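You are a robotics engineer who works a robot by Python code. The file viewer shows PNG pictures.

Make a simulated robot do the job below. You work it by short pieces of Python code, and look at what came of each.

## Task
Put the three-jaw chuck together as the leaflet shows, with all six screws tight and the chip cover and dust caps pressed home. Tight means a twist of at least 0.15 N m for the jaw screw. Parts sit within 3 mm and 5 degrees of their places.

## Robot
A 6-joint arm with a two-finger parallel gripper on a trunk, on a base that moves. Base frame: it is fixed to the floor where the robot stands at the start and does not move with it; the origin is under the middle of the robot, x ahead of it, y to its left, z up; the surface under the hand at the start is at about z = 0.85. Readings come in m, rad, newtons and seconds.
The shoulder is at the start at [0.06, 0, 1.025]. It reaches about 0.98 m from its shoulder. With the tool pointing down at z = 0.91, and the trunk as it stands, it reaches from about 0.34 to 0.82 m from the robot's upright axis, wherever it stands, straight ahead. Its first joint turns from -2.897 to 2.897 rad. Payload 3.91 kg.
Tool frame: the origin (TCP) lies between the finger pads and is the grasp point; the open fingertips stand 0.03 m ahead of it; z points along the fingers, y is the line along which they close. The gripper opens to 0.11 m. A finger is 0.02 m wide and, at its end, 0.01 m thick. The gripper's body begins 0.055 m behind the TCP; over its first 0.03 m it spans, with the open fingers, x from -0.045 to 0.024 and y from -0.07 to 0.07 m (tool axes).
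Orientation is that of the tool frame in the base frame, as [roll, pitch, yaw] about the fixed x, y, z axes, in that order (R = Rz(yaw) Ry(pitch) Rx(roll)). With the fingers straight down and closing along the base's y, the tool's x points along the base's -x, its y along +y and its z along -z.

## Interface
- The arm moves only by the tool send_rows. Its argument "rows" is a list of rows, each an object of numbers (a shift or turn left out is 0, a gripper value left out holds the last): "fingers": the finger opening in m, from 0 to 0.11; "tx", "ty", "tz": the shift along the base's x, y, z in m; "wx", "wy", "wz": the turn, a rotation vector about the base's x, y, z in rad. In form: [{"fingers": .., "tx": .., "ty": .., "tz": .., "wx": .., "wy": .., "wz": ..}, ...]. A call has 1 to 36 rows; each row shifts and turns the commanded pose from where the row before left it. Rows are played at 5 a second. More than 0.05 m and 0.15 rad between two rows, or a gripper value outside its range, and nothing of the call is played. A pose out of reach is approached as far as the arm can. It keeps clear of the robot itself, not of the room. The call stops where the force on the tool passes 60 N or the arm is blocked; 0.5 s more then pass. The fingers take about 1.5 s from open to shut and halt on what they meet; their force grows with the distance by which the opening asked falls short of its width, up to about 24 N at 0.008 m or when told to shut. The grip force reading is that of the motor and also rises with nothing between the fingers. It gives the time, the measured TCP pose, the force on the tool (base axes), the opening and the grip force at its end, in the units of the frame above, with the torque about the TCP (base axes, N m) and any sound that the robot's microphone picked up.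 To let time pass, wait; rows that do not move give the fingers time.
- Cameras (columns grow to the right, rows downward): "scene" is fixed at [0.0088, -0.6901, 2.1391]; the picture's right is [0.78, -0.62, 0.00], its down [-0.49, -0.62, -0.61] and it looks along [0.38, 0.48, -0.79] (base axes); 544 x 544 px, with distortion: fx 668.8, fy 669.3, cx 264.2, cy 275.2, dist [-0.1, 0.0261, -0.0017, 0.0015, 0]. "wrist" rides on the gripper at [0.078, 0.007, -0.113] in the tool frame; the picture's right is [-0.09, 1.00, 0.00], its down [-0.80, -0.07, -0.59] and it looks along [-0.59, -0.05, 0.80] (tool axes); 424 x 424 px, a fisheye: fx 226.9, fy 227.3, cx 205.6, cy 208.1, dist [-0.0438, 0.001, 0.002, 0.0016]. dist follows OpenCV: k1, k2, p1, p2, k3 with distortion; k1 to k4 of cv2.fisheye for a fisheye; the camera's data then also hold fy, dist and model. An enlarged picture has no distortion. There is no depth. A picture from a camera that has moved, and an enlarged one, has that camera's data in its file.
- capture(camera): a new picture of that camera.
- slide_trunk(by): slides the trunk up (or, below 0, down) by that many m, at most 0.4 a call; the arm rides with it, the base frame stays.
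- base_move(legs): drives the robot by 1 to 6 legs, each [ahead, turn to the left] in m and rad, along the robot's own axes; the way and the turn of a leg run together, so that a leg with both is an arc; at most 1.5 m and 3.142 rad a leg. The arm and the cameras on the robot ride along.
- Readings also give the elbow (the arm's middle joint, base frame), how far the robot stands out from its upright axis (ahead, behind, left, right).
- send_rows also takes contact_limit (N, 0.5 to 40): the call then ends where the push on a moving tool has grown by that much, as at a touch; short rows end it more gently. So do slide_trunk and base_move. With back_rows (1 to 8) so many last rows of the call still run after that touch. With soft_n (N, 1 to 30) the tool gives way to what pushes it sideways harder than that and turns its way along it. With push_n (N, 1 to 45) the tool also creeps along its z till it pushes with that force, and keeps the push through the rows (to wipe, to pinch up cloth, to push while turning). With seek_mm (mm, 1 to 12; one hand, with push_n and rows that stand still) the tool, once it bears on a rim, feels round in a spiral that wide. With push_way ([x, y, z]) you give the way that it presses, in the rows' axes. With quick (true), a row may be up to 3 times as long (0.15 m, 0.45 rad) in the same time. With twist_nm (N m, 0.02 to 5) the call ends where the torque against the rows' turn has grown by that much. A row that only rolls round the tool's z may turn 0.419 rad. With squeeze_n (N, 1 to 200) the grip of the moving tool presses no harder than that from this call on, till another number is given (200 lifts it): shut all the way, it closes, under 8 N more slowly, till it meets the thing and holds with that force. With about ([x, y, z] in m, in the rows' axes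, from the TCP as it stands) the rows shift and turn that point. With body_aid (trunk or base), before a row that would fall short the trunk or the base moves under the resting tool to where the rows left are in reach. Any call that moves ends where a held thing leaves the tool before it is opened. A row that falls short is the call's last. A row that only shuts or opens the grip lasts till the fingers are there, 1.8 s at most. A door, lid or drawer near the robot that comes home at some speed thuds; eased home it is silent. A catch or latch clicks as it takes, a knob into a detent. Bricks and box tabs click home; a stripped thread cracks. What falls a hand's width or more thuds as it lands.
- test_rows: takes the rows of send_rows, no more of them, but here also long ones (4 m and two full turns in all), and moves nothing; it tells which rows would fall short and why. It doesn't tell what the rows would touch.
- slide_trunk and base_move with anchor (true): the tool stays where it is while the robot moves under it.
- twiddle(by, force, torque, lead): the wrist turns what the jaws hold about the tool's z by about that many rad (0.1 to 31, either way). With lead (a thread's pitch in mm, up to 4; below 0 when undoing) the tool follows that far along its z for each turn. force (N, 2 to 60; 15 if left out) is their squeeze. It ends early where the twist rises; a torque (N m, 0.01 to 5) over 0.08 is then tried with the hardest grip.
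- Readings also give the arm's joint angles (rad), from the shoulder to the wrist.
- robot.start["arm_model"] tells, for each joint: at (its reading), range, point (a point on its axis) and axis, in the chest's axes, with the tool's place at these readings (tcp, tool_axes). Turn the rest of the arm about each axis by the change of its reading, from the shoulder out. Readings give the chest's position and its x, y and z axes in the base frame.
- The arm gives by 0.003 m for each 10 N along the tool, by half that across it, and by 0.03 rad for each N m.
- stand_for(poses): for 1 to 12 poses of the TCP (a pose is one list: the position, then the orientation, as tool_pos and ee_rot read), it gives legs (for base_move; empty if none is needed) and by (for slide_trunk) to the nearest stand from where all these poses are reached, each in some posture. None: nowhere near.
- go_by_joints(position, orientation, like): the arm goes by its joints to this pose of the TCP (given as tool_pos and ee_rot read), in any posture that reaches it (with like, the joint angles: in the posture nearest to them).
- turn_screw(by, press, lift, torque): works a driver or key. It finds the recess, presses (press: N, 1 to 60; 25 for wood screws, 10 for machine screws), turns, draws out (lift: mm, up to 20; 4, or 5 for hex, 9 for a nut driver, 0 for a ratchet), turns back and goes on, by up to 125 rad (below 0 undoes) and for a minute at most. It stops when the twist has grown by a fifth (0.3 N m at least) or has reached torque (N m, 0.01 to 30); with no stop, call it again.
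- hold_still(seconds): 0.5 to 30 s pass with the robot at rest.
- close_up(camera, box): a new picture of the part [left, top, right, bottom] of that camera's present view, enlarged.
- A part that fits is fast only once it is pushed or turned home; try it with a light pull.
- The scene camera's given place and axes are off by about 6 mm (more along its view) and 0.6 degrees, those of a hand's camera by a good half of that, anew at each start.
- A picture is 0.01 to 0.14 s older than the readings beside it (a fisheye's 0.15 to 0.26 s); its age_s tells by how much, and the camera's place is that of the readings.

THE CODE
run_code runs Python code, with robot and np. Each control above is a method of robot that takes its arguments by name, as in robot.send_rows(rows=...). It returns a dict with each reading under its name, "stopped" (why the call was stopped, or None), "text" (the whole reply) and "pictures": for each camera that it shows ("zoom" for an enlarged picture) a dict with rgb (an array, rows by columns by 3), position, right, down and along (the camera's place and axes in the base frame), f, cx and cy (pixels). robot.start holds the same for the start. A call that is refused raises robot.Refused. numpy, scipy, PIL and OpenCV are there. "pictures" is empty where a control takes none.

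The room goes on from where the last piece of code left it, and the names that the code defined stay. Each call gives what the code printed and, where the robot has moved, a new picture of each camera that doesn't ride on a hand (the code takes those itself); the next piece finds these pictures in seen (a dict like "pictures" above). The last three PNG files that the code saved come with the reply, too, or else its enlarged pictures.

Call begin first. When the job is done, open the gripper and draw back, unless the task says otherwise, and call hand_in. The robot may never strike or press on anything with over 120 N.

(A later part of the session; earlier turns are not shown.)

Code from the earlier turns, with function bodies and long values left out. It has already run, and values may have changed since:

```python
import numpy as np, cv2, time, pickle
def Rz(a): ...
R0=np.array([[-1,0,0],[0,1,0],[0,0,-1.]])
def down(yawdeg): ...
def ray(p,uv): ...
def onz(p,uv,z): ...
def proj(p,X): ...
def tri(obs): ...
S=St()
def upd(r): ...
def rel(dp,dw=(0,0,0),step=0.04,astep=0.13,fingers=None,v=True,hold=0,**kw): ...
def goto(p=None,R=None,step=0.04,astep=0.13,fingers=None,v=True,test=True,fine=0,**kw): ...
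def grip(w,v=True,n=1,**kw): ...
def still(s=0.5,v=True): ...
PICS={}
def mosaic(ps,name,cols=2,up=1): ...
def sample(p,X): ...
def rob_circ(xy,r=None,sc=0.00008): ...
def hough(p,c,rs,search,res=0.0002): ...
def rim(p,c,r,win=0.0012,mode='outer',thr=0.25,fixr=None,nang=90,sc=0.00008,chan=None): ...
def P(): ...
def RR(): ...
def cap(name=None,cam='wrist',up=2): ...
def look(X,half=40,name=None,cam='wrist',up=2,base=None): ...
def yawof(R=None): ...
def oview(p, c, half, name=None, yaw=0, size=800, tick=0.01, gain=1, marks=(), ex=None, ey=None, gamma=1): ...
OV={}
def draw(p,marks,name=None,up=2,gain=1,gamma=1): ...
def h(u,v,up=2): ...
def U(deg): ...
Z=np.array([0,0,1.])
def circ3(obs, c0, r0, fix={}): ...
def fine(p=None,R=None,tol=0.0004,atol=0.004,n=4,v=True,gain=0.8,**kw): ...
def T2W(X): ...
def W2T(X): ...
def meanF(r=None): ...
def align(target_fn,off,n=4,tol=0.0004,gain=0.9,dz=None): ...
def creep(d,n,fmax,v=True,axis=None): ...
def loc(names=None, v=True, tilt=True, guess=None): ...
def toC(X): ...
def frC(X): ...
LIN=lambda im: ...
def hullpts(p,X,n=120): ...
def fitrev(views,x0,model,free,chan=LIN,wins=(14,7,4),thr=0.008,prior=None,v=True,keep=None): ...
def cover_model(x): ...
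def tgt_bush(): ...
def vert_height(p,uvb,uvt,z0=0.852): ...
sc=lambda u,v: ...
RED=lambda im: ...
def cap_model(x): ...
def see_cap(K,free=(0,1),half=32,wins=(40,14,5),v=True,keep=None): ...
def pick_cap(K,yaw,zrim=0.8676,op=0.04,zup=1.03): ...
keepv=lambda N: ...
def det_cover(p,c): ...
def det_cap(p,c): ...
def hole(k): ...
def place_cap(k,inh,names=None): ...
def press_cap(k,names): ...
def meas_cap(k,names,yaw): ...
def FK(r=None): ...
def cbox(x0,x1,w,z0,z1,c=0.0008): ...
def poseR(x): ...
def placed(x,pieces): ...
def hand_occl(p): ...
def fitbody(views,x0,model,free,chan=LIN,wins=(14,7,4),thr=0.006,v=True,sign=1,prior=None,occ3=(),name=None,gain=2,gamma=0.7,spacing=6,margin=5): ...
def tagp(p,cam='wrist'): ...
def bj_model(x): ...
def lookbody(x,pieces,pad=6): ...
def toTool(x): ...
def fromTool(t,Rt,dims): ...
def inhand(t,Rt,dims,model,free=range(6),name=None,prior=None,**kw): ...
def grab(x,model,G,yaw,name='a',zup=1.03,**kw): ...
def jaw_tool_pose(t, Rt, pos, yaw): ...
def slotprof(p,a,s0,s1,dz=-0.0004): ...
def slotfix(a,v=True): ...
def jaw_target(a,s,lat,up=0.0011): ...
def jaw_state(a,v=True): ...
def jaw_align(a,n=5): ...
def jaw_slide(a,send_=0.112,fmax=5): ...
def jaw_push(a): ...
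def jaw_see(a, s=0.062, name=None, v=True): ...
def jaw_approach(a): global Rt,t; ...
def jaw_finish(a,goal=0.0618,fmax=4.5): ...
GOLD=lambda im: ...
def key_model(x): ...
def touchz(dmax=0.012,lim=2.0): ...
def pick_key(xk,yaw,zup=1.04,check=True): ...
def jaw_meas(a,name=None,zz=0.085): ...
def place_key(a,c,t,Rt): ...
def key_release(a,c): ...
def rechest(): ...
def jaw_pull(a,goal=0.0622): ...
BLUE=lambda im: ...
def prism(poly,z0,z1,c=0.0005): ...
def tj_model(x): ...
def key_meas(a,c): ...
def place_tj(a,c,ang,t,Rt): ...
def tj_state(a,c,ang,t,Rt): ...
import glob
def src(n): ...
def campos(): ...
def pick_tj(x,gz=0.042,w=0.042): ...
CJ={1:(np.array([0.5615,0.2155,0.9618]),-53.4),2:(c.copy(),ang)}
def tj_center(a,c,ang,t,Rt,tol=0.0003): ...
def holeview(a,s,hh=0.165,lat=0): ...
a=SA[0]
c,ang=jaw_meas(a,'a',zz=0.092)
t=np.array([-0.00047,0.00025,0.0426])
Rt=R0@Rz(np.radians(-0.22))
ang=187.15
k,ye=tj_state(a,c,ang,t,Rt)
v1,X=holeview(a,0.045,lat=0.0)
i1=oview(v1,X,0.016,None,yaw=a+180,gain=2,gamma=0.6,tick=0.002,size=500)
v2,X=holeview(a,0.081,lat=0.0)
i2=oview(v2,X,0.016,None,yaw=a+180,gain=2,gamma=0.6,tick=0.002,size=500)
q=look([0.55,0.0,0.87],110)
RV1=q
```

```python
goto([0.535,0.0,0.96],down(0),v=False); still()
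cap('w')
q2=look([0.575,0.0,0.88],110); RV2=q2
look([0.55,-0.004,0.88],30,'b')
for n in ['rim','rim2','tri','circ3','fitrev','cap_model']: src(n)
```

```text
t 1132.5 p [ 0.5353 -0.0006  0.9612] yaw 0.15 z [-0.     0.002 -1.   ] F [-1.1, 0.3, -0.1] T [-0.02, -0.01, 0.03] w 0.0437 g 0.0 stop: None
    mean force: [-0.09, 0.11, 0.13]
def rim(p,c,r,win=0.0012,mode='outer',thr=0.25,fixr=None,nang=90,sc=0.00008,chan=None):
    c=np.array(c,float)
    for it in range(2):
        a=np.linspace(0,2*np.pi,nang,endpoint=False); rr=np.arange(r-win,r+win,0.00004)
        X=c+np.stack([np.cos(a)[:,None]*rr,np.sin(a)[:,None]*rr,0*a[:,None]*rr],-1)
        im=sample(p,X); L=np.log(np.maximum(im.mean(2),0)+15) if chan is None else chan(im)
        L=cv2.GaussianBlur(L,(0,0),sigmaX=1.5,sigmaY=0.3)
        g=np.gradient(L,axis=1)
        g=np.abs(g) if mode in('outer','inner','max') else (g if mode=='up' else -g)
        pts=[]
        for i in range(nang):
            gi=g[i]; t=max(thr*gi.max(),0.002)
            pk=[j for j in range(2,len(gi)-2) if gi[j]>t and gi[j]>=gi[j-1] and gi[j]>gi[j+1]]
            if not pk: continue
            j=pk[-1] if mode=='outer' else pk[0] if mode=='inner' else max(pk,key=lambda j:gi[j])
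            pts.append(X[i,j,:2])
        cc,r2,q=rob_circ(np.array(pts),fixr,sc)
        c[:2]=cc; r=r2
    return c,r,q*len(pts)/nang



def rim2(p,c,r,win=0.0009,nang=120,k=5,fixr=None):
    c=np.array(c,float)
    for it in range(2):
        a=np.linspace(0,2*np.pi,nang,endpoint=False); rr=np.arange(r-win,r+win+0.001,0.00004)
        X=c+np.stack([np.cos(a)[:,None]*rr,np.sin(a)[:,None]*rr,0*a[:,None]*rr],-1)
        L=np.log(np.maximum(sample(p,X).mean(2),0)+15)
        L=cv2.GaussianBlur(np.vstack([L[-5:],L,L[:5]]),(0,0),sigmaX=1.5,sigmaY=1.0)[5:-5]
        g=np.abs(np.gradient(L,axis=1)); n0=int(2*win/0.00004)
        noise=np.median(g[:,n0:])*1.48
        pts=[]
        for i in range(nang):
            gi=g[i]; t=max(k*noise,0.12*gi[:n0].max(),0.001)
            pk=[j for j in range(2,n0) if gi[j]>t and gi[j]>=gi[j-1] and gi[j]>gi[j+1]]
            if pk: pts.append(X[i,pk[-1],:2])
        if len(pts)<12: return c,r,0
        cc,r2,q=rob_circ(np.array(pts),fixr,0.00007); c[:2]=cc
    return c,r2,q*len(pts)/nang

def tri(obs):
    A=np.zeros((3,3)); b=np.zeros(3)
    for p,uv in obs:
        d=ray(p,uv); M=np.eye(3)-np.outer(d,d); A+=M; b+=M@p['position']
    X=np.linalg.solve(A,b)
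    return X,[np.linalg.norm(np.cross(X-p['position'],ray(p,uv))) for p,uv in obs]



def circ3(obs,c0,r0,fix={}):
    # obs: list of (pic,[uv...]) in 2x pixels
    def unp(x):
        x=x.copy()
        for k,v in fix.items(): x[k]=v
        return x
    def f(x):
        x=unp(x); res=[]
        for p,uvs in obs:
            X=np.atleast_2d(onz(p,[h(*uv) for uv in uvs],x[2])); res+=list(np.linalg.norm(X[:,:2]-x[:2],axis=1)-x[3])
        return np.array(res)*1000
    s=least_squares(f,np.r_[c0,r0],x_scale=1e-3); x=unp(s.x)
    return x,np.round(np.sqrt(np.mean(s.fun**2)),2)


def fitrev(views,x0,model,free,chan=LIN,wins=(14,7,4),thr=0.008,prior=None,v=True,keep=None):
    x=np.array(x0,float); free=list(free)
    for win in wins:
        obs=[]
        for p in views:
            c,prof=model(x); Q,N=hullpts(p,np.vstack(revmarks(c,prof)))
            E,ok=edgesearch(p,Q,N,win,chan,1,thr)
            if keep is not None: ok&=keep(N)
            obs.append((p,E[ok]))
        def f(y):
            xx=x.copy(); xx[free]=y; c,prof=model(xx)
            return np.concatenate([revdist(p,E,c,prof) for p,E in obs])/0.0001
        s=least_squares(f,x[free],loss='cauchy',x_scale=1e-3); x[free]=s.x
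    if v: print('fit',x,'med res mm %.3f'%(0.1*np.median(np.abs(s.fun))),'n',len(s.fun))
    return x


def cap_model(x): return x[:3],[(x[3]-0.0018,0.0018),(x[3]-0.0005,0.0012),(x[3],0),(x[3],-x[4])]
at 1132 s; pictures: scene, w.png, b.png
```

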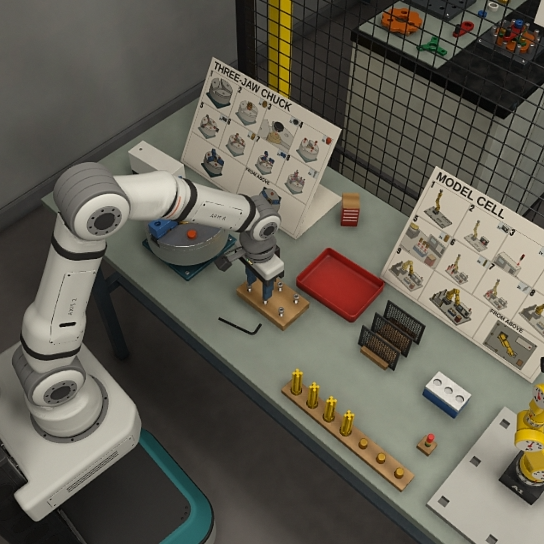

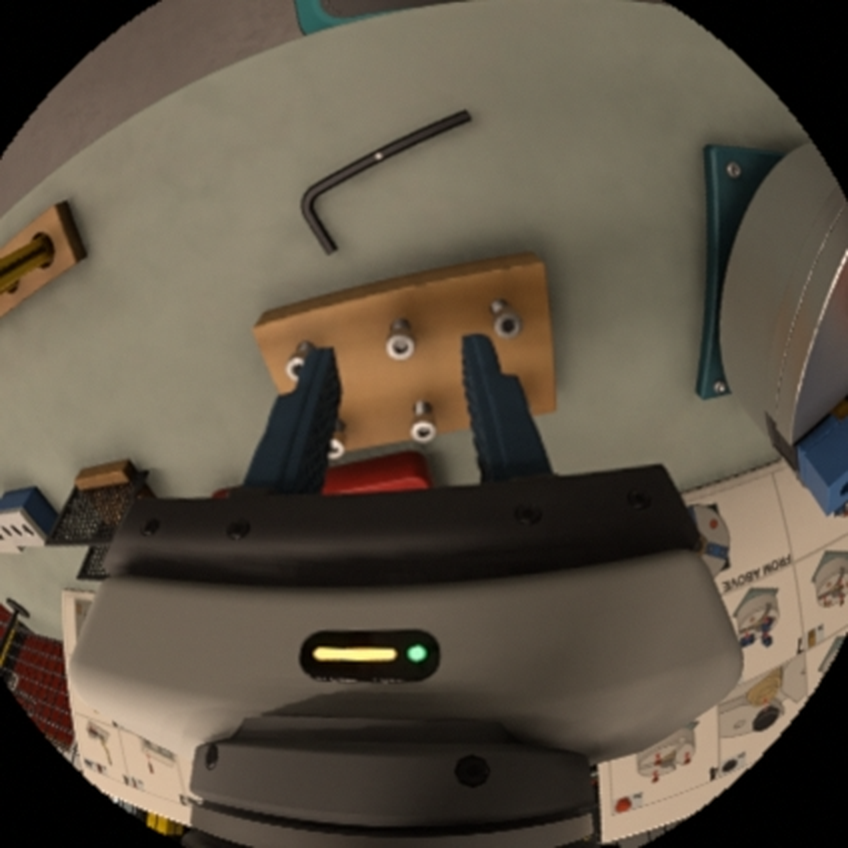

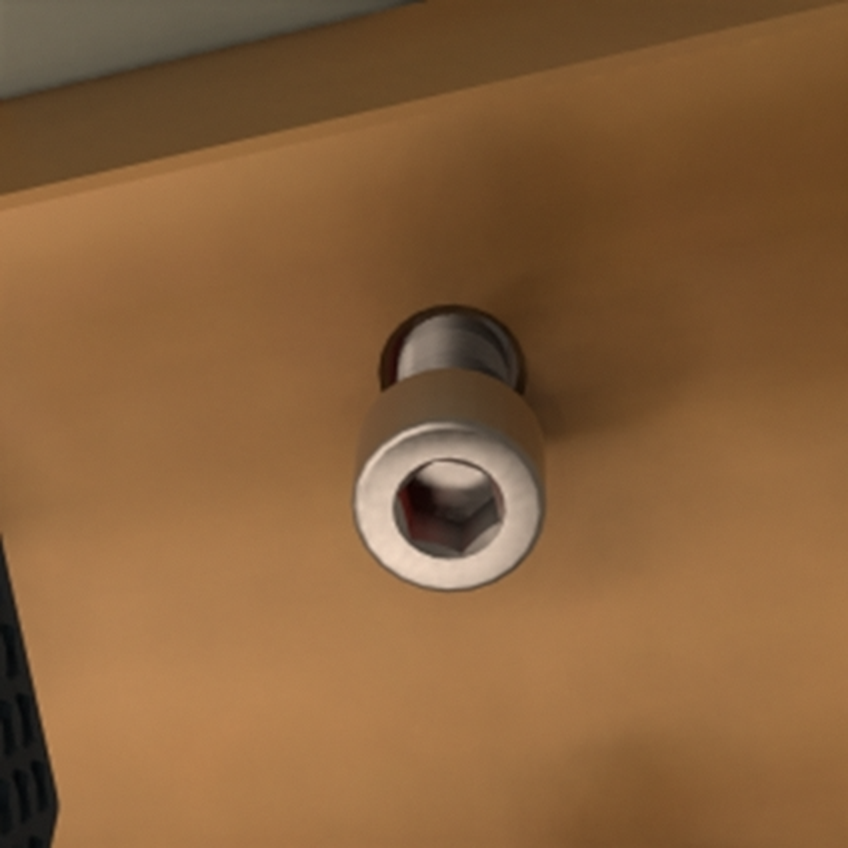

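```python
pb=PICS['b']
to=OV['a']['to']
uv1=proj(RV1,to(416,400))
Xh,e=tri([(RV1,uv1),(pb,h(449,507))]); print(Xh,e)
print(circ3([(pb,[(353,500),(449,590),(546,505),(449,419),(380,565),(520,562)])],Xh,0.0065,fix={2:Xh[2]}))
print(circ3([(pb,[(393,505),(449,459),(505,505),(449,558)])],Xh,0.0035,fix={2:Xh[2]}))
# rack hole
for z in (0.866,0.868,0.870): print(z,circ3([(pb,[(379,375),(400,322),(452,304),(505,324),(526,375)])],np.r_[Xh[:2],z],0.005,fix={2:z}))
# head's lower rim
for z in Xh[2]-np.array([0.007,0.008,0.009]): print(z,circ3([(pb,[(375,405),(410,377),(452,369),(495,378),(530,410)])],np.r_[Xh[:2],z],0.0065,fix={2:z,3:0.0065}))
SC=[]
for uv in [(217,426),(416,400),(616,374),(191,227),(390,201),(590,175)]:
    X=onz(RV1,proj(RV1,to(*uv)),Xh[2]); SC.append(X); print(X)
# rack corners
pw=PICS['w']
for uvo,uvw in [((149,510),(541,261)),((690,438),(254,327)),((109,185),(556,411))]:
    print(tri([(RV1,proj(RV1,to(*uvo))),(pw,np.array(uvw)/2)]))
# key
for uvo,uvw in [((264,749),(468,116)),((511,534),(333,252)),((413,695),(379,156))]:
    print(tri([(RV1,proj(RV1,to(*uvo))),(pw,np.array(uvw)/2)]))
qk=look([0.47,0.0,0.852],65); HK0=qk
oview(qk,[0.47,0.0,0.852],0.06,'c',yaw=0,gain=2,gamma=0.7)
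print(sorted(glob.glob('*.png'))[-60:])
```

```text
[ 0.549  -0.0025  0.8915] [np.float64(0.00017761300348880605), np.float64(0.0001776130034888148)]
(array([ 0.549 , -0.0024,  0.8915,  0.0064]), np.float64(0.05))
(array([ 0.5492, -0.0024,  0.8915,  0.0037]), np.float64(0.03))
0.866 (array([ 0.5513, -0.0027,  0.866 ,  0.0055]), np.float64(0.03))
0.868 (array([ 0.5503, -0.0026,  0.868 ,  0.0054]), np.float64(0.03))
0.87 (array([ 0.5494, -0.0025,  0.87  ,  0.0054]), np.float64(0.03))
0.8845366571331285 (array([ 0.5488, -0.0023,  0.8845,  0.0065]), np.float64(0.06))
0.8835366571331285 (array([ 0.5493, -0.0023,  0.8835,  0.0065]), np.float64(0.05))
0.8825366571331285 (array([ 0.5497, -0.0024,  0.8825,  0.0065]), np.float64(0.05))
[0.5426 0.0465 0.8915]
[ 0.549  -0.0027  0.8915]
[ 0.5555 -0.0522  0.8915]
[0.5918 0.0529 0.8915]
[0.5982 0.0037 0.8915]
[ 0.6047 -0.0457  0.8915]
(array([0.5197, 0.0687, 0.8671]), [np.float64(0.0004969364222087324), np.float64(0.0004969364222088223)])
(array([ 0.5396, -0.0792,  0.8681]), [np.float64(0.0005157039270744548), np.float64(0.000515703927074373)])
(array([0.6087, 0.0801, 0.8695]), [np.float64(0.00046285140921673934), np.float64(0.0004628514092167594)])
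(array([0.4473, 0.0394, 0.8498]), [np.float64(8.916370430501505e-07), np.float64(8.916370430056091e-07)])
(array([ 0.5111, -0.0337,  0.8505]), [np.float64(6.11087331718407e-05), np.float64(6.110873317186157e-05)])
(array([ 0.4643, -0.0044,  0.853 ]), [np.float64(0.0001581000688095824), np.float64(0.00015810006880956657)])
['a.png', 'b.png', 'c.png', 'm.png', 'n.png', 'w.png', 'w1.png']
at 1132 s; pictures: c.png
```

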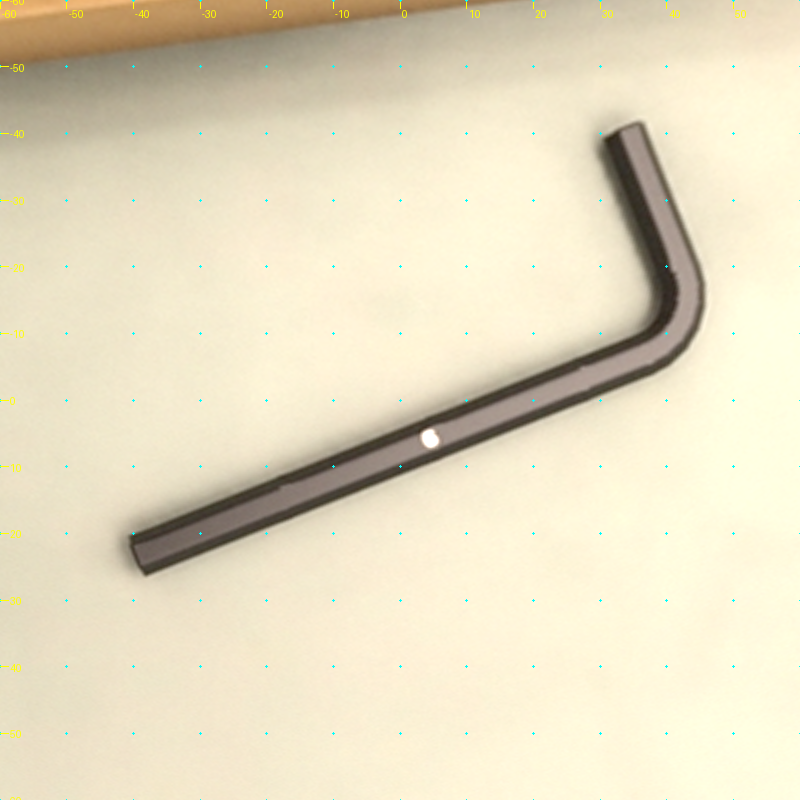

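```python
for n in ['edgesearch','placed','poseR','draw','mosaic','rob_circ','delta','FK']: src(n)
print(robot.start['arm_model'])
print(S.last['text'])
```

```text
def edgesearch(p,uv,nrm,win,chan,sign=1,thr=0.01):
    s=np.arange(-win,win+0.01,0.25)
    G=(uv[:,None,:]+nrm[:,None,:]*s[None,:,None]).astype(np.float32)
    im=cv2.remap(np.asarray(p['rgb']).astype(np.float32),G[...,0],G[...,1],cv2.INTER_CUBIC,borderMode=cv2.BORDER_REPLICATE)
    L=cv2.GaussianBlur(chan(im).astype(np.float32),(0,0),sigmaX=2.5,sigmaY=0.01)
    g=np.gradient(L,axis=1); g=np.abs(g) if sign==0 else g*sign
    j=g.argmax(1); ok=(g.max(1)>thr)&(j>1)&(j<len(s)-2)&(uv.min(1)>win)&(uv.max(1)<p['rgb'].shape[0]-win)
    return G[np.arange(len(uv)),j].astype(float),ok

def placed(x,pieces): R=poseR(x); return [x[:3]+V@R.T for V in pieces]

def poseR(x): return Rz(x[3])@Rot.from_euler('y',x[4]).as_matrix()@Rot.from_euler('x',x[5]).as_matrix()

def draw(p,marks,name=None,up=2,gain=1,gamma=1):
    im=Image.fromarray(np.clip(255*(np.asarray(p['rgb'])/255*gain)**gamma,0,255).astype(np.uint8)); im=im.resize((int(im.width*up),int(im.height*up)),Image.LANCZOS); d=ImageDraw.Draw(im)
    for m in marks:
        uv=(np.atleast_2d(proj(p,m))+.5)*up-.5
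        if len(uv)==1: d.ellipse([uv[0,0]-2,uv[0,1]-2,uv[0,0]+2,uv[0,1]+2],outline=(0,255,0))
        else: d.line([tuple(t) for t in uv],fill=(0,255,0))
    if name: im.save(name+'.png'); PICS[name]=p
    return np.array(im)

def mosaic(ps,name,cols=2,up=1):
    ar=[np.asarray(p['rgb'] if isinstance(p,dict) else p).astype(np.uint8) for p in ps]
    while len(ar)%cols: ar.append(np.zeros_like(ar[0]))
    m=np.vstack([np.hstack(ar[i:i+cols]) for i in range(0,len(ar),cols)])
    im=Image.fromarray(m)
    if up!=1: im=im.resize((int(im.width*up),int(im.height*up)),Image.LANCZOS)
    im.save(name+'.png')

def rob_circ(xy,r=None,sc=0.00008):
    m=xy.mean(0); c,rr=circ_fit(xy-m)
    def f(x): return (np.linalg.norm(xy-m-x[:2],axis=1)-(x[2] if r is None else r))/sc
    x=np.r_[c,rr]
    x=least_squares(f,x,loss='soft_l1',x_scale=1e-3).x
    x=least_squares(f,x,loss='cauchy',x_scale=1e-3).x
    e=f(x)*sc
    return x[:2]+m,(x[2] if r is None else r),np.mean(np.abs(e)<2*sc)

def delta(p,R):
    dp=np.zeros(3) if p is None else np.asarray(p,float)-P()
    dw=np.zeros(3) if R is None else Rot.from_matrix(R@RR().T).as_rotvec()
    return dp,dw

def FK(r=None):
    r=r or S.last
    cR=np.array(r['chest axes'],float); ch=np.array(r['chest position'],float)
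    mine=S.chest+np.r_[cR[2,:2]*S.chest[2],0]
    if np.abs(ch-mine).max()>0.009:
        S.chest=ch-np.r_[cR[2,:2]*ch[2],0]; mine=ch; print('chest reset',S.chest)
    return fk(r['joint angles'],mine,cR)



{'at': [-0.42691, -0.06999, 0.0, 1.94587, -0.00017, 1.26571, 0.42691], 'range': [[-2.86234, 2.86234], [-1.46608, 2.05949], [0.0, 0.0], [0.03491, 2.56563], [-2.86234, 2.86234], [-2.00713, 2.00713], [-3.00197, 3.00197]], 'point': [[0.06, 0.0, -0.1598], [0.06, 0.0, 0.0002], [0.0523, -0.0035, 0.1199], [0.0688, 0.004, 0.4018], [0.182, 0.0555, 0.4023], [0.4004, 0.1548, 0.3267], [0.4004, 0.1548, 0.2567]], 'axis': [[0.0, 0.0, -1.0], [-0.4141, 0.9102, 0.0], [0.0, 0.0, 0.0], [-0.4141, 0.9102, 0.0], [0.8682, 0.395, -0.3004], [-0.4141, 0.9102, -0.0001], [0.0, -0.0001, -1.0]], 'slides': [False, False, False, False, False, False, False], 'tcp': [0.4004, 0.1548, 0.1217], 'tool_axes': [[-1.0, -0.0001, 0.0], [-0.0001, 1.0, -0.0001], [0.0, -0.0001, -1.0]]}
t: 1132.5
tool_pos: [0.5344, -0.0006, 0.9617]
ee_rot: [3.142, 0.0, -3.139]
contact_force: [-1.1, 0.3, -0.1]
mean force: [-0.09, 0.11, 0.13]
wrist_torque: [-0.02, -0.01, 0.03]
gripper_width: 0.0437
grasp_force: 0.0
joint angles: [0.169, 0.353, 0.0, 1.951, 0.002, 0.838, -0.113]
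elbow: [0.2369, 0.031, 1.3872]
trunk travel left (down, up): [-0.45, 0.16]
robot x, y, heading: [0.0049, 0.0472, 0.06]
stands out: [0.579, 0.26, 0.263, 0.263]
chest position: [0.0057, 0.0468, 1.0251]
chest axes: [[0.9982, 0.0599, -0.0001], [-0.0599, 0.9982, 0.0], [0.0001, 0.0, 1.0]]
at 1132 s; pictures: none, as the robot has not moved
```

```python
code='''
ZH=0.8918
def head_see(c,search=0.003,v=True,half=28,name=None):
    p=look(c,half)
    b=hough(p,c,[0.0037],search,res=0.0001)
    cc,r,q=rim(p,b[1],0.0037,win=0.0004,mode='max')
    if name: oview(p,c,0.014,name,yaw=yawof()+180,gain=1.5,gamma=0.8,tick=0.002,size=600,marks=[cc+0.0037*np.array([U(k) for k in range(0,361,15)]),cc+0.0065*np.array([U(k) for k in range(0,361,15)])])
    if v: print('  head',cc,'r %.2f q %.2f score %.2f'%(r*1000,q,b[0]),'rel tool',(W2T(cc)*1000).round(2))
    return cc,r,q
def pick_screw(c,yaw=7,depth=0.0065):
    R=down(yaw); grip(0.024,v=False)
    G=np.r_[c[:2],ZH-depth+0.03]
    goto(np.r_[G[:2],0.99],R,v=False)
    r=goto(G+Z*0.014,R,step=0.008,contact_limit=3,v=False); assert not r['stopped']
    still(v=False)
    cc,r_,q=head_see(np.r_[c[:2],ZH],0.004); assert q>0.5 and abs(r_-0.0037)<0.0003
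    G[:2]=cc[:2]
    r=goto(G,R,step=0.004,contact_limit=3,v=False); assert not r['stopped']
    still(v=False); fine(G,R,n=2,v=False)
    for i in range(4):
        cc,r_,q=head_see(np.r_[G[:2],ZH],0.003,name='a'); assert q>0.4
        d=cc-T2W([0,0,0.03-depth]); d[2]=0
        if np.linalg.norm(d)<0.0005: break
        rel(d*0.8,v=False,hold=2)
    r=grip(0.0,n=2)
    return cc
'''
exec(code); open('lib10.py','w').write(code)
cc=pick_screw(SC[0])
look(T2W([0,0,0.035]),30,'b')
```

```text
head [0.5418 0.0464 0.8918] r 3.73 q 0.92 score 0.92 rel tool [ 0.71 -0.32 38.08]
  head [0.5412 0.0476 0.8918] r 3.70 q 0.84 score 0.93 rel tool [ 1.47  0.59 22.77]
  head [0.5418 0.0472 0.8918] r 3.76 q 0.88 score 0.90 rel tool [-0.91 -0.11 24.16]
  head [0.5415 0.0472 0.8918] r 3.74 q 0.89 score 0.91 rel tool [-0.08  0.03 22.8 ]
 t 1142.8 p [0.5415 0.0471 0.9145] yaw 6.84 z [ 0.004  0.001 -1.   ] F [0.1, 0.7, -0.6] T [0.0, -0.02, 0.01] w 0.0114 g 24.0 stop: None
    mean force: [0.04, -0.05, -0.13]
at 1143 s; pictures: scene, a.png, b.png
```

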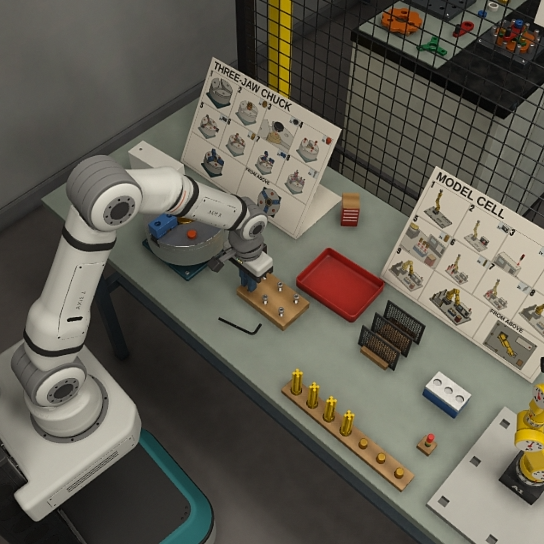

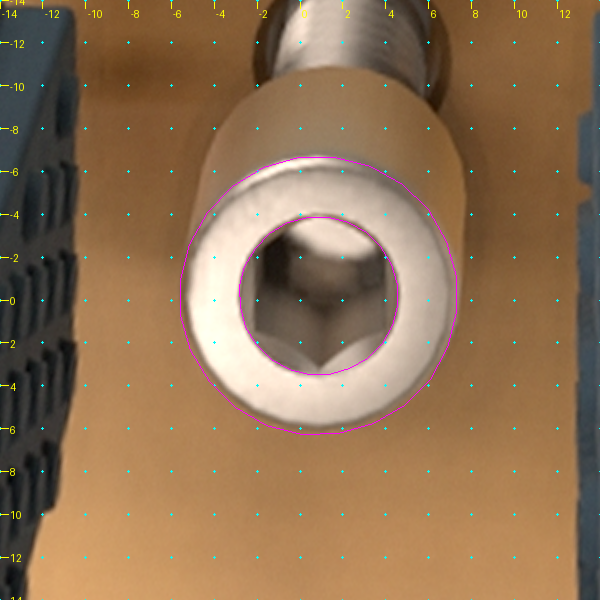

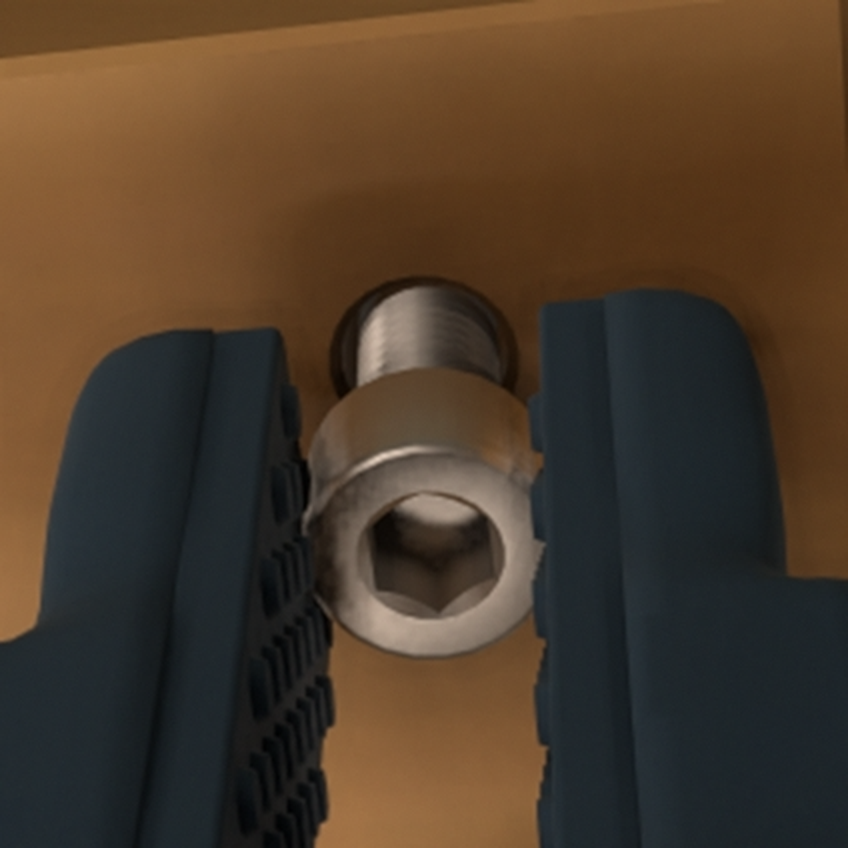

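```python
r=rel([0,0,0.028],step=0.003,contact_limit=4)
goto(np.r_[P()[:2],0.99],down(7),step=0.02,v=False); still()
pi=look(T2W([0,0,0.042]),30,'b')
cc,r_,q=head_see(T2W([0,0,0.0228]))
ps=look(T2W([0,0,0.04]),20,'c',cam='scene')
```

```text
t 1145.2 p [0.5423 0.0472 0.9444] yaw 6.74 z [ 0.007  0.001 -1.   ] F [0.0, -0.3, -0.1] T [-0.01, -0.04, 0.03] w 0.0114 g 23.9 stop: None
 t 1146.9 p [0.5423 0.0468 0.9887] yaw 7.16 z [-0.001  0.    -1.   ] F [-0.5, 0.3, 0.5] T [-0.01, 0.0, 0.01] w 0.0114 g 23.7 stop: None
    mean force: [0.12, -0.07, -0.12]
  head [0.5425 0.047  0.9659] r 3.73 q 0.84 score 0.90 rel tool [-0.24  0.19 22.8 ]
at 1147 s; pictures: scene, b.png, c.png
```

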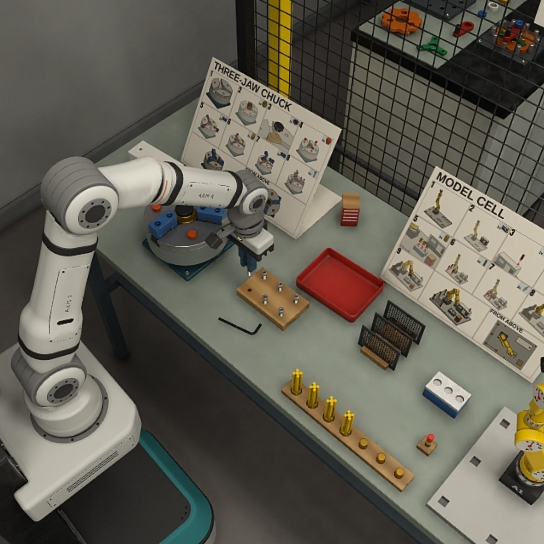

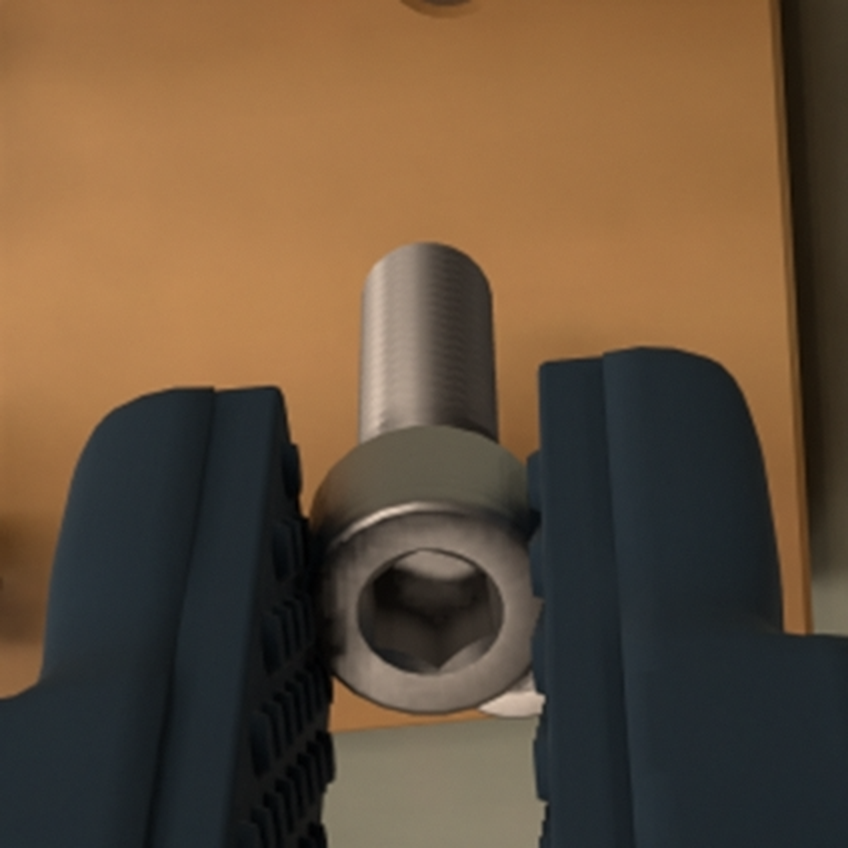

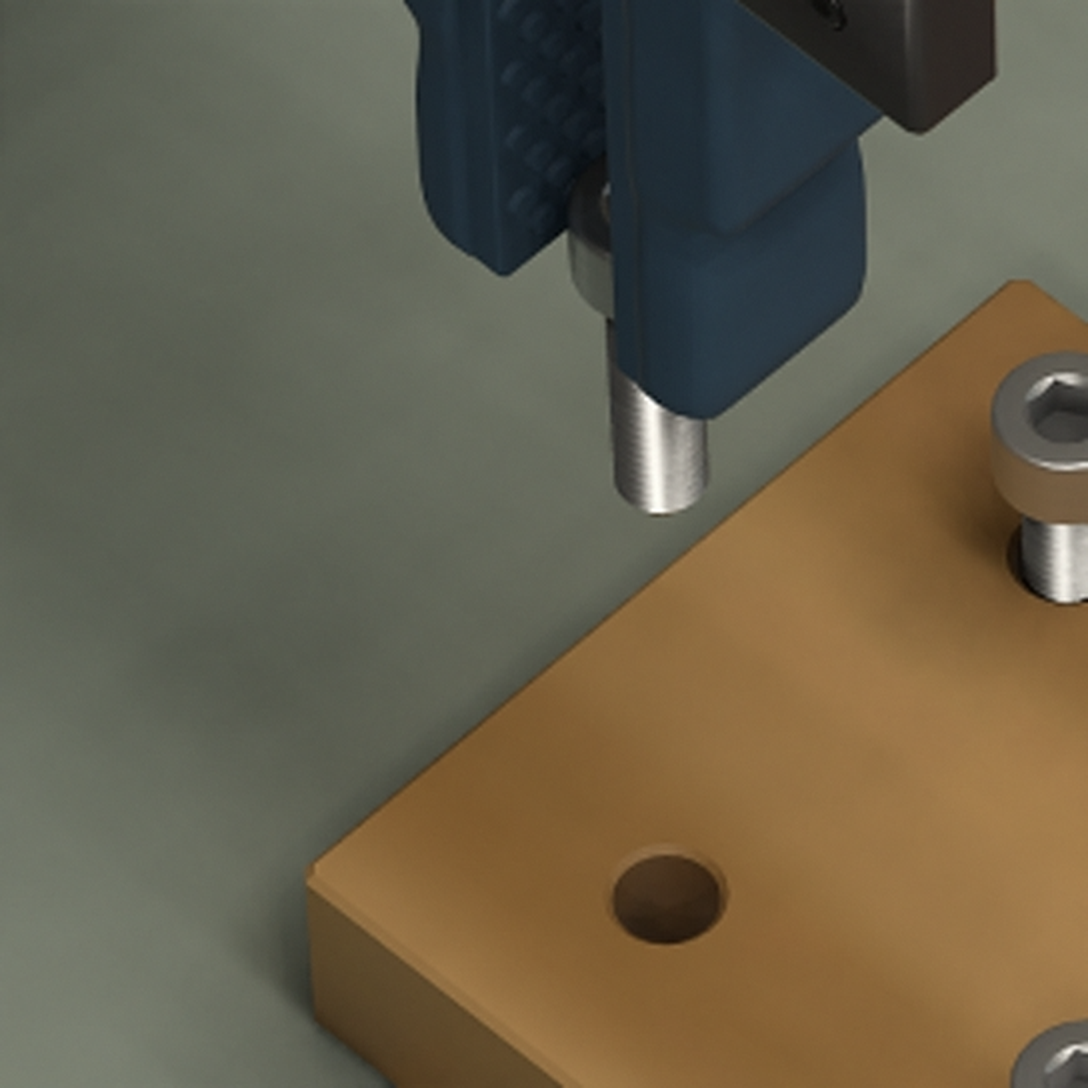

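```python
for zt in (0.055,0.058,0.060,0.061,0.063,0.066):
    z=T2W([0,0,zt])[2]
    x,e=circ3([(pi,[(425,242),(385,256),(465,253),(366,281),(489,281)])],T2W([0,0,zt]),0.004,fix={2:z})
    print(zt,(W2T(x[:3])*1000).round(2),x[3]*1000,e)
# scene: distance from rack hole to the tip
for uv in [(668,893),(661,485)]:
    d=ray(ps,h(*uv)); o=ps['position']; print(o,d)
d1=ray(ps,h(668,893)); X1=o+d1*(0.869-o[2])/d1[2]
d2=ray(ps,h(661,480)); k=np.linalg.lstsq(np.c_[d2,-Z],X1-o,rcond=None)[0]; print(X1,k, 'tip rim z',0.869+k[1],'below TCP',P()[2]-0.869-k[1])
```

```text
0.055 [ 1.66 -0.23 55.  ] 3.895683626581696 0.0
0.058 [ 0.24 -0.44 58.  ] 3.9653534678636335 0.0
0.06 [-0.71 -0.59 60.  ] 4.011801199326586 0.0
0.061 [-1.18 -0.66 61.  ] 4.035024174568732 0.0
0.063 [-2.13 -0.8  63.  ] 4.081471008370968 0.0
0.066 [-3.55 -1.02 66.  ] 4.151143448643628 0.0
[ 0.0088 -0.6901  2.1391] [ 0.3512  0.4756 -0.8065]
[ 0.0088 -0.6901  2.1391] [ 0.362   0.4898 -0.7931]
[0.5618 0.0588 0.869 ] [1.5278 0.0587] tip rim z 0.9277012826378428 below TCP 0.06103250712260981
at 1147 s; pictures: none, as the robot has not moved
```

```python
code='''
ZT=0.9918
def tip_see(zh,name=None,v=True):
    # zh: head top in tool z
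    zt=zh+0.0372; c=T2W([0,0,zt]); p=look(T2W([0,0,zh+0.022]),28)
    best=None
    for it in range(2):
        an=np.radians(np.linspace(-80,80,41)); ex=RR()[:,0]; ey=RR()[:,1]
        D=np.cos(an)[:,None]*ex+np.sin(an)[:,None]*ey
        rr=np.arange(0.004-(0.002,0.0006)[it],0.004+(0.003,0.0006)[it],0.00004)
        X=c+D[:,None,:]*rr[None,:,None]; im=np.log(np.maximum(sample(p,X),0)+15).astype(np.float32)
        im=cv2.GaussianBlur(im,(0,0),sigmaX=1.5,sigmaY=0.4); g=np.linalg.norm(np.gradient(im,axis=1),axis=2)
        pts=[]
        for i in range(len(an)):
            gi=g[i]; pk=[j for j in range(2,len(gi)-2) if gi[j]>0.5*gi.max() and gi[j]>=gi[j-1] and gi[j]>gi[j+1]]
            if pk: pts.append(X[i,pk[-1],:2])
        cc,r,q=rob_circ(np.array(pts),0.004,0.0001); c=np.r_[cc,c[2]]
    t=W2T(c)
    if name: draw(p,[c+0.004*np.array([U(k) for k in range(0,361,15)])],name,gain=1.5,gamma=0.8)
    if v: print('  tip in tool',(t*1000).round(2),'q %.2f'%q)
    return t,q
def hole_see(X,search=0.003,v=True,name=None,marks=()):
    p=look(X,28); b=hough(p,X,[0.0077],search,res=0.0001)
    cc,r,q=rim(p,b[1],0.0077,win=0.0004,mode='outer',thr=0.4)
    if name: draw(p,[cc+r*np.array([U(k) for k in range(0,361,15)])]+list(marks),name,gain=2,gamma=0.7)
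    if v: print('  hole',cc,'r %.2f q %.2f score %.2f'%(r*1000,q,b[0]))
    return cc,r,q
def HP(j,o):
    c,ang=CJ[j]; return c+U(ang)*o+Z*0.03
'''
exec(code); open('lib10.py','a').write(code)
zh=0.0228
tt,q=tip_see(zh,'a')
YW=7
X=HP(1,-0.018)
goto(np.r_[P()[:2],1.08],down(YW),v=False)
goto(X+Z*(0.061+0.02),down(YW),v=False); still(v=False); loc()
cc,r_,q=hole_see(frC(X),name='b'); print((toC(cc)-X)*1000)
cap('w')
```

```text
tip in tool [-0.68 -0.72 60.  ] q 1.00
  loc d [ 0.47  0.39 -0.08] rot [-0.  -0.2  2. ] res 0.03 [('c0', 10.5, 1.0), ('c2', 10.5, 1.0), ('c1', 10.5, 1.0)]
  hole [0.5508 0.2309 0.9917] r 7.85 q 0.94 score 0.76
[-0.4596  0.5313  0.0001]
at 1150 s; pictures: scene, a.png, b.png, w.png
```

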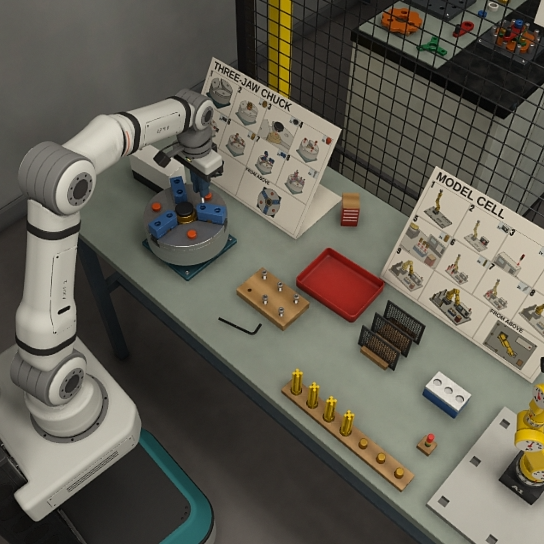

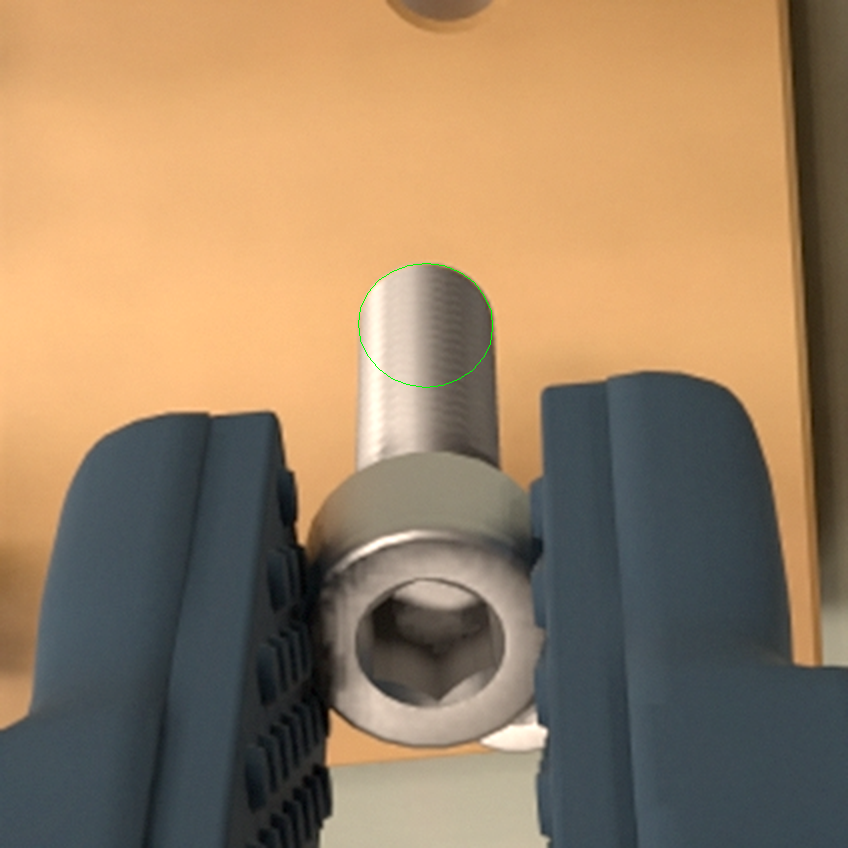

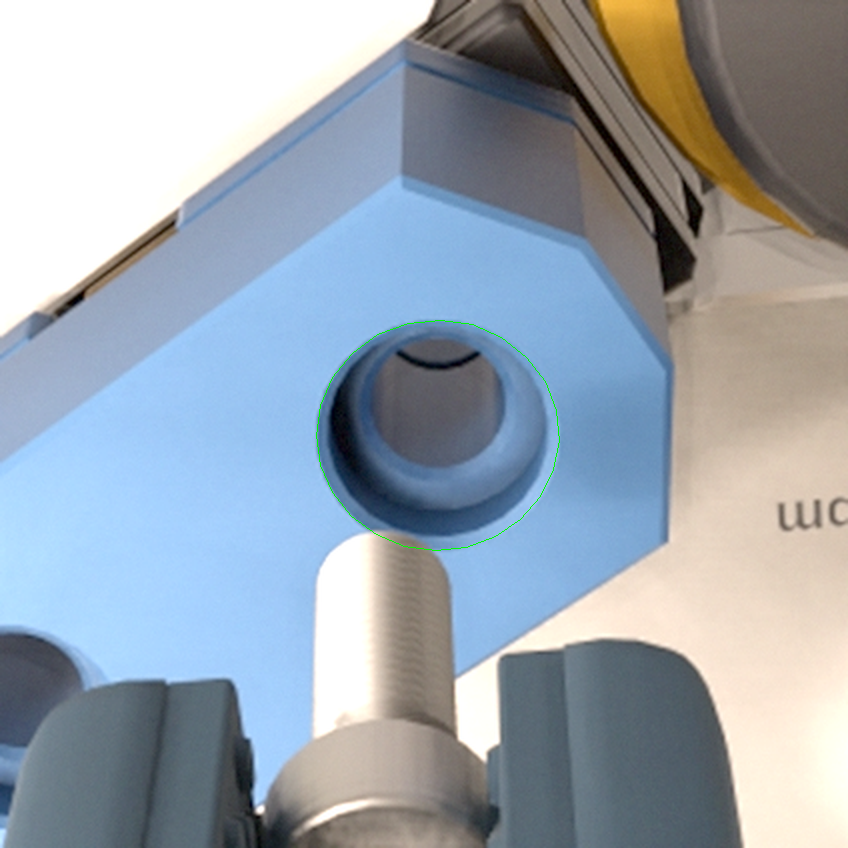

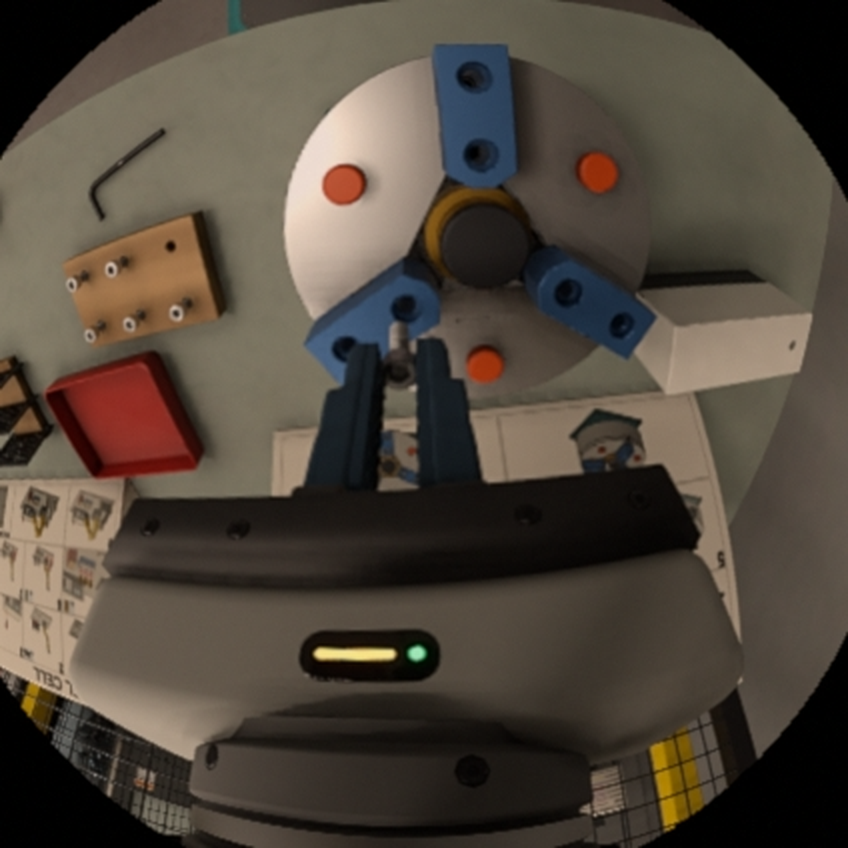

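```python
code='''
def insert_screw(Xc,tt,zh):
    def tg():
        loc(v=False); return frC(Xc)
    d=tg()-T2W(tt)+Z*0.0
    rel(d,step=0.005,contact_limit=3,hold=2,v=False)
    d,gap=align(tg,tt,tol=0.0004,n=4)
    F0=meanF()
    z0=P()[2]-gap-0.0  # TCP z with the tip's rim at the jaw top
    print('  rim at cbore floor %.4f, tip at base jaw %.4f'%(z0-0.0055,z0-0.030+0.0008))
    r=creep([0,0,-0.002],5,1.5)
    if P()[2]>z0-0.0075: print('held up'); return False,z0
    hd=np.array([0,0,zh+0.012])
    d=tg()-T2W(hd); d[2]=0
    r=rel(d+Z*(z0-0.025-P()[2]),step=0.002,contact_limit=2.5,hold=2,v=False); print('   p',P(),meanF())
    if r['stopped']: return False,z0
    r=creep([0,0,-0.0012],9,1.5)
    loc(v=False); print('  tip below base-jaw top mm %.2f'%((0.9618-toC(T2W([0,0,zh+0.038]))[2])*1000),'axis off',((toC(T2W([0,0,zh]))-Xc)[:2]*1000).round(2))
    return True,z0
'''
exec(code); open('lib10.py','a').write(code)
Xc=toC(cc)
ok,z0=insert_screw(Xc,tt,zh)
look(T2W([0,0,0.035]),30,'b')
```

```text
align d mm [ 1.67 -0.78  0.  ] gap -0.1
  align d mm [0.54 0.09 0.  ] gap 0.4
  align d mm [-0.04  0.32  0.  ] gap -0.5
  rim at cbore floor 1.0461, tip at base jaw 1.0224
   p [0.5502 0.2319 1.0493] F [ 0.2  -0.22 -0.08] w 0.0114 []
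   p [0.55   0.2319 1.0464] F [ 0.21  0.21 -0.22] w 0.0114 []
   p [0.5509 0.2322 1.045 ] F [-0.1   0.09 -0.79] w 0.0114 []
   p [0.5507 0.2321 1.0433] F [-0.24 -0.14 -0.37] w 0.0114 []
   p [0.5505 0.2321 1.0414] F [-0.02 -0.14 -0.52] w 0.0114 []
   p [0.5509 0.23   1.0271] [ 0.33  0.18 -0.4 ]
   p [0.5502 0.2307 1.0264] F [-0.19  0.09 -0.39] w 0.0114 []
   p [0.5503 0.2309 1.0252] F [ 0.1   0.07 -0.23] w 0.0114 []
   p [0.5504 0.2308 1.0243] F [-0.97 -0.49 -0.55] w 0.0114 []
   p [0.5501 0.2308 1.0223] F [-1.17 -0.43  0.37] w 0.0114 []
   p [0.5499 0.2301 1.0219] F [0.45 1.51 2.53] w 0.0114 []
  tip below base-jaw top mm 0.27 axis off [-0.48 -0.83]
at 1164 s; pictures: scene, b.png
```

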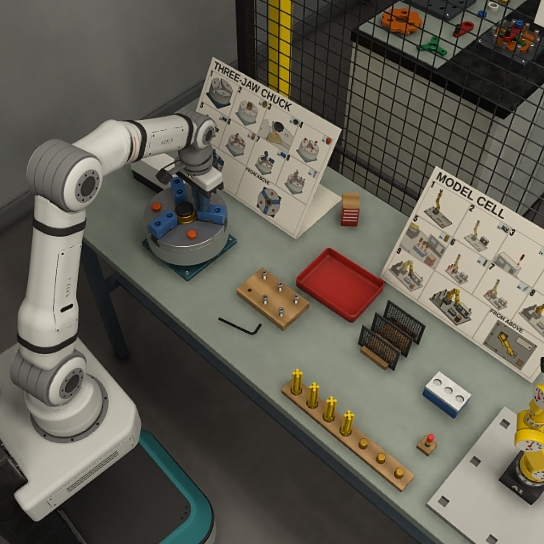

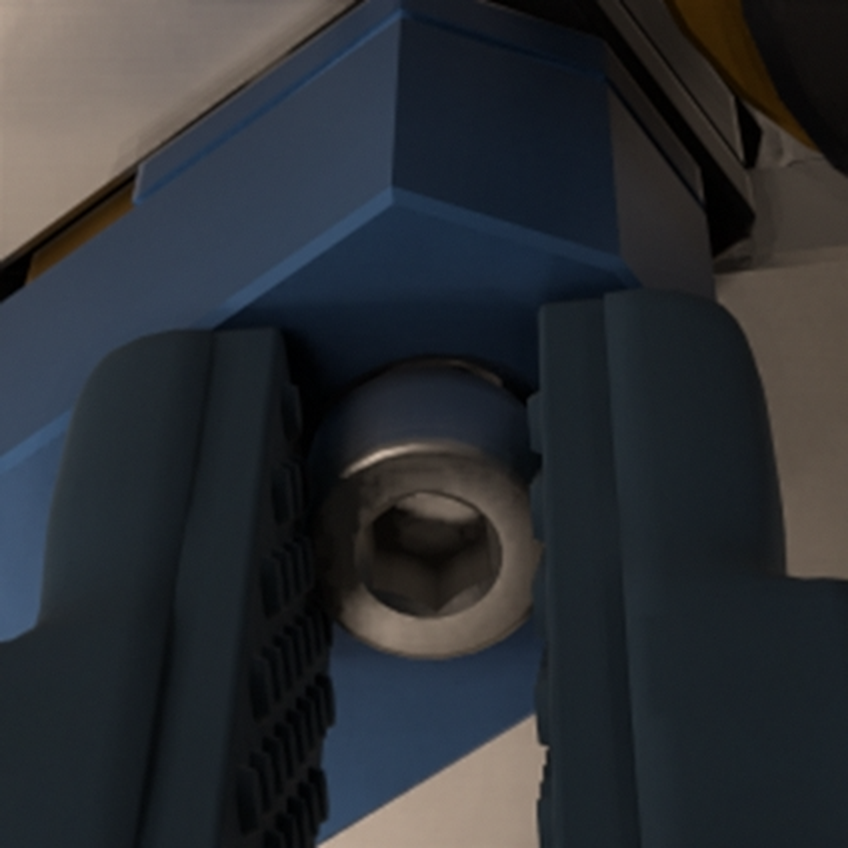

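```python
code='''
def head_height(Xc,z0=0.998,v=True,name=None):
    # head top height from its picture, taking the head to be on the hole's axis
    loc(v=False); X=frC(np.r_[Xc[:2],z0]); p=look(X,28)
    b=hough(p,X,[0.0037],0.003,res=0.0001)
    cc,r,q=rim(p,b[1],0.0037,win=0.0004,mode='max')
    o=toC(p['position']); d=toC(cc)-o; k=((Xc[:2]-o[:2])@d[:2])/(d[:2]@d[:2]); H=o+k*d
    if name: draw(p,[cc+r*np.array([U(k) for k in range(0,361,15)])],name,gain=2,gamma=0.7)
    if v: print('  head top above jaw %.2f mm, side off %.2f, r %.2f q %.2f n %d'%((H[2]-ZT)*1000,np.linalg.norm(H[:2]-Xc[:2])*1000,r*k*1000,q,S.nobs))
    return H[2]-ZT
'''
exec(code); open('lib10.py','a').write(code)
rel([0,0,0.001],v=False,hold=2); print(P(),meanF())
grip(0.021)
head_height(Xc,name='b')
```

```text
[0.5503 0.2297 1.0226] [-0.57 -0.01  0.53]
 t 1165.6 p [0.5509 0.2299 1.0222] yaw 6.64 z [ 0.  0. -1.] F [-0.2, -1.0, 0.0] T [0.02, -0.02, 0.02] w 0.0206 g 0.1 stop: None
    mean force: [-0.57, 0.2, 0.54]
  head top above jaw 7.63 mm, side off 0.83, r 3.74 q 0.82 n 3
at 1166 s; pictures: scene, b.png
```

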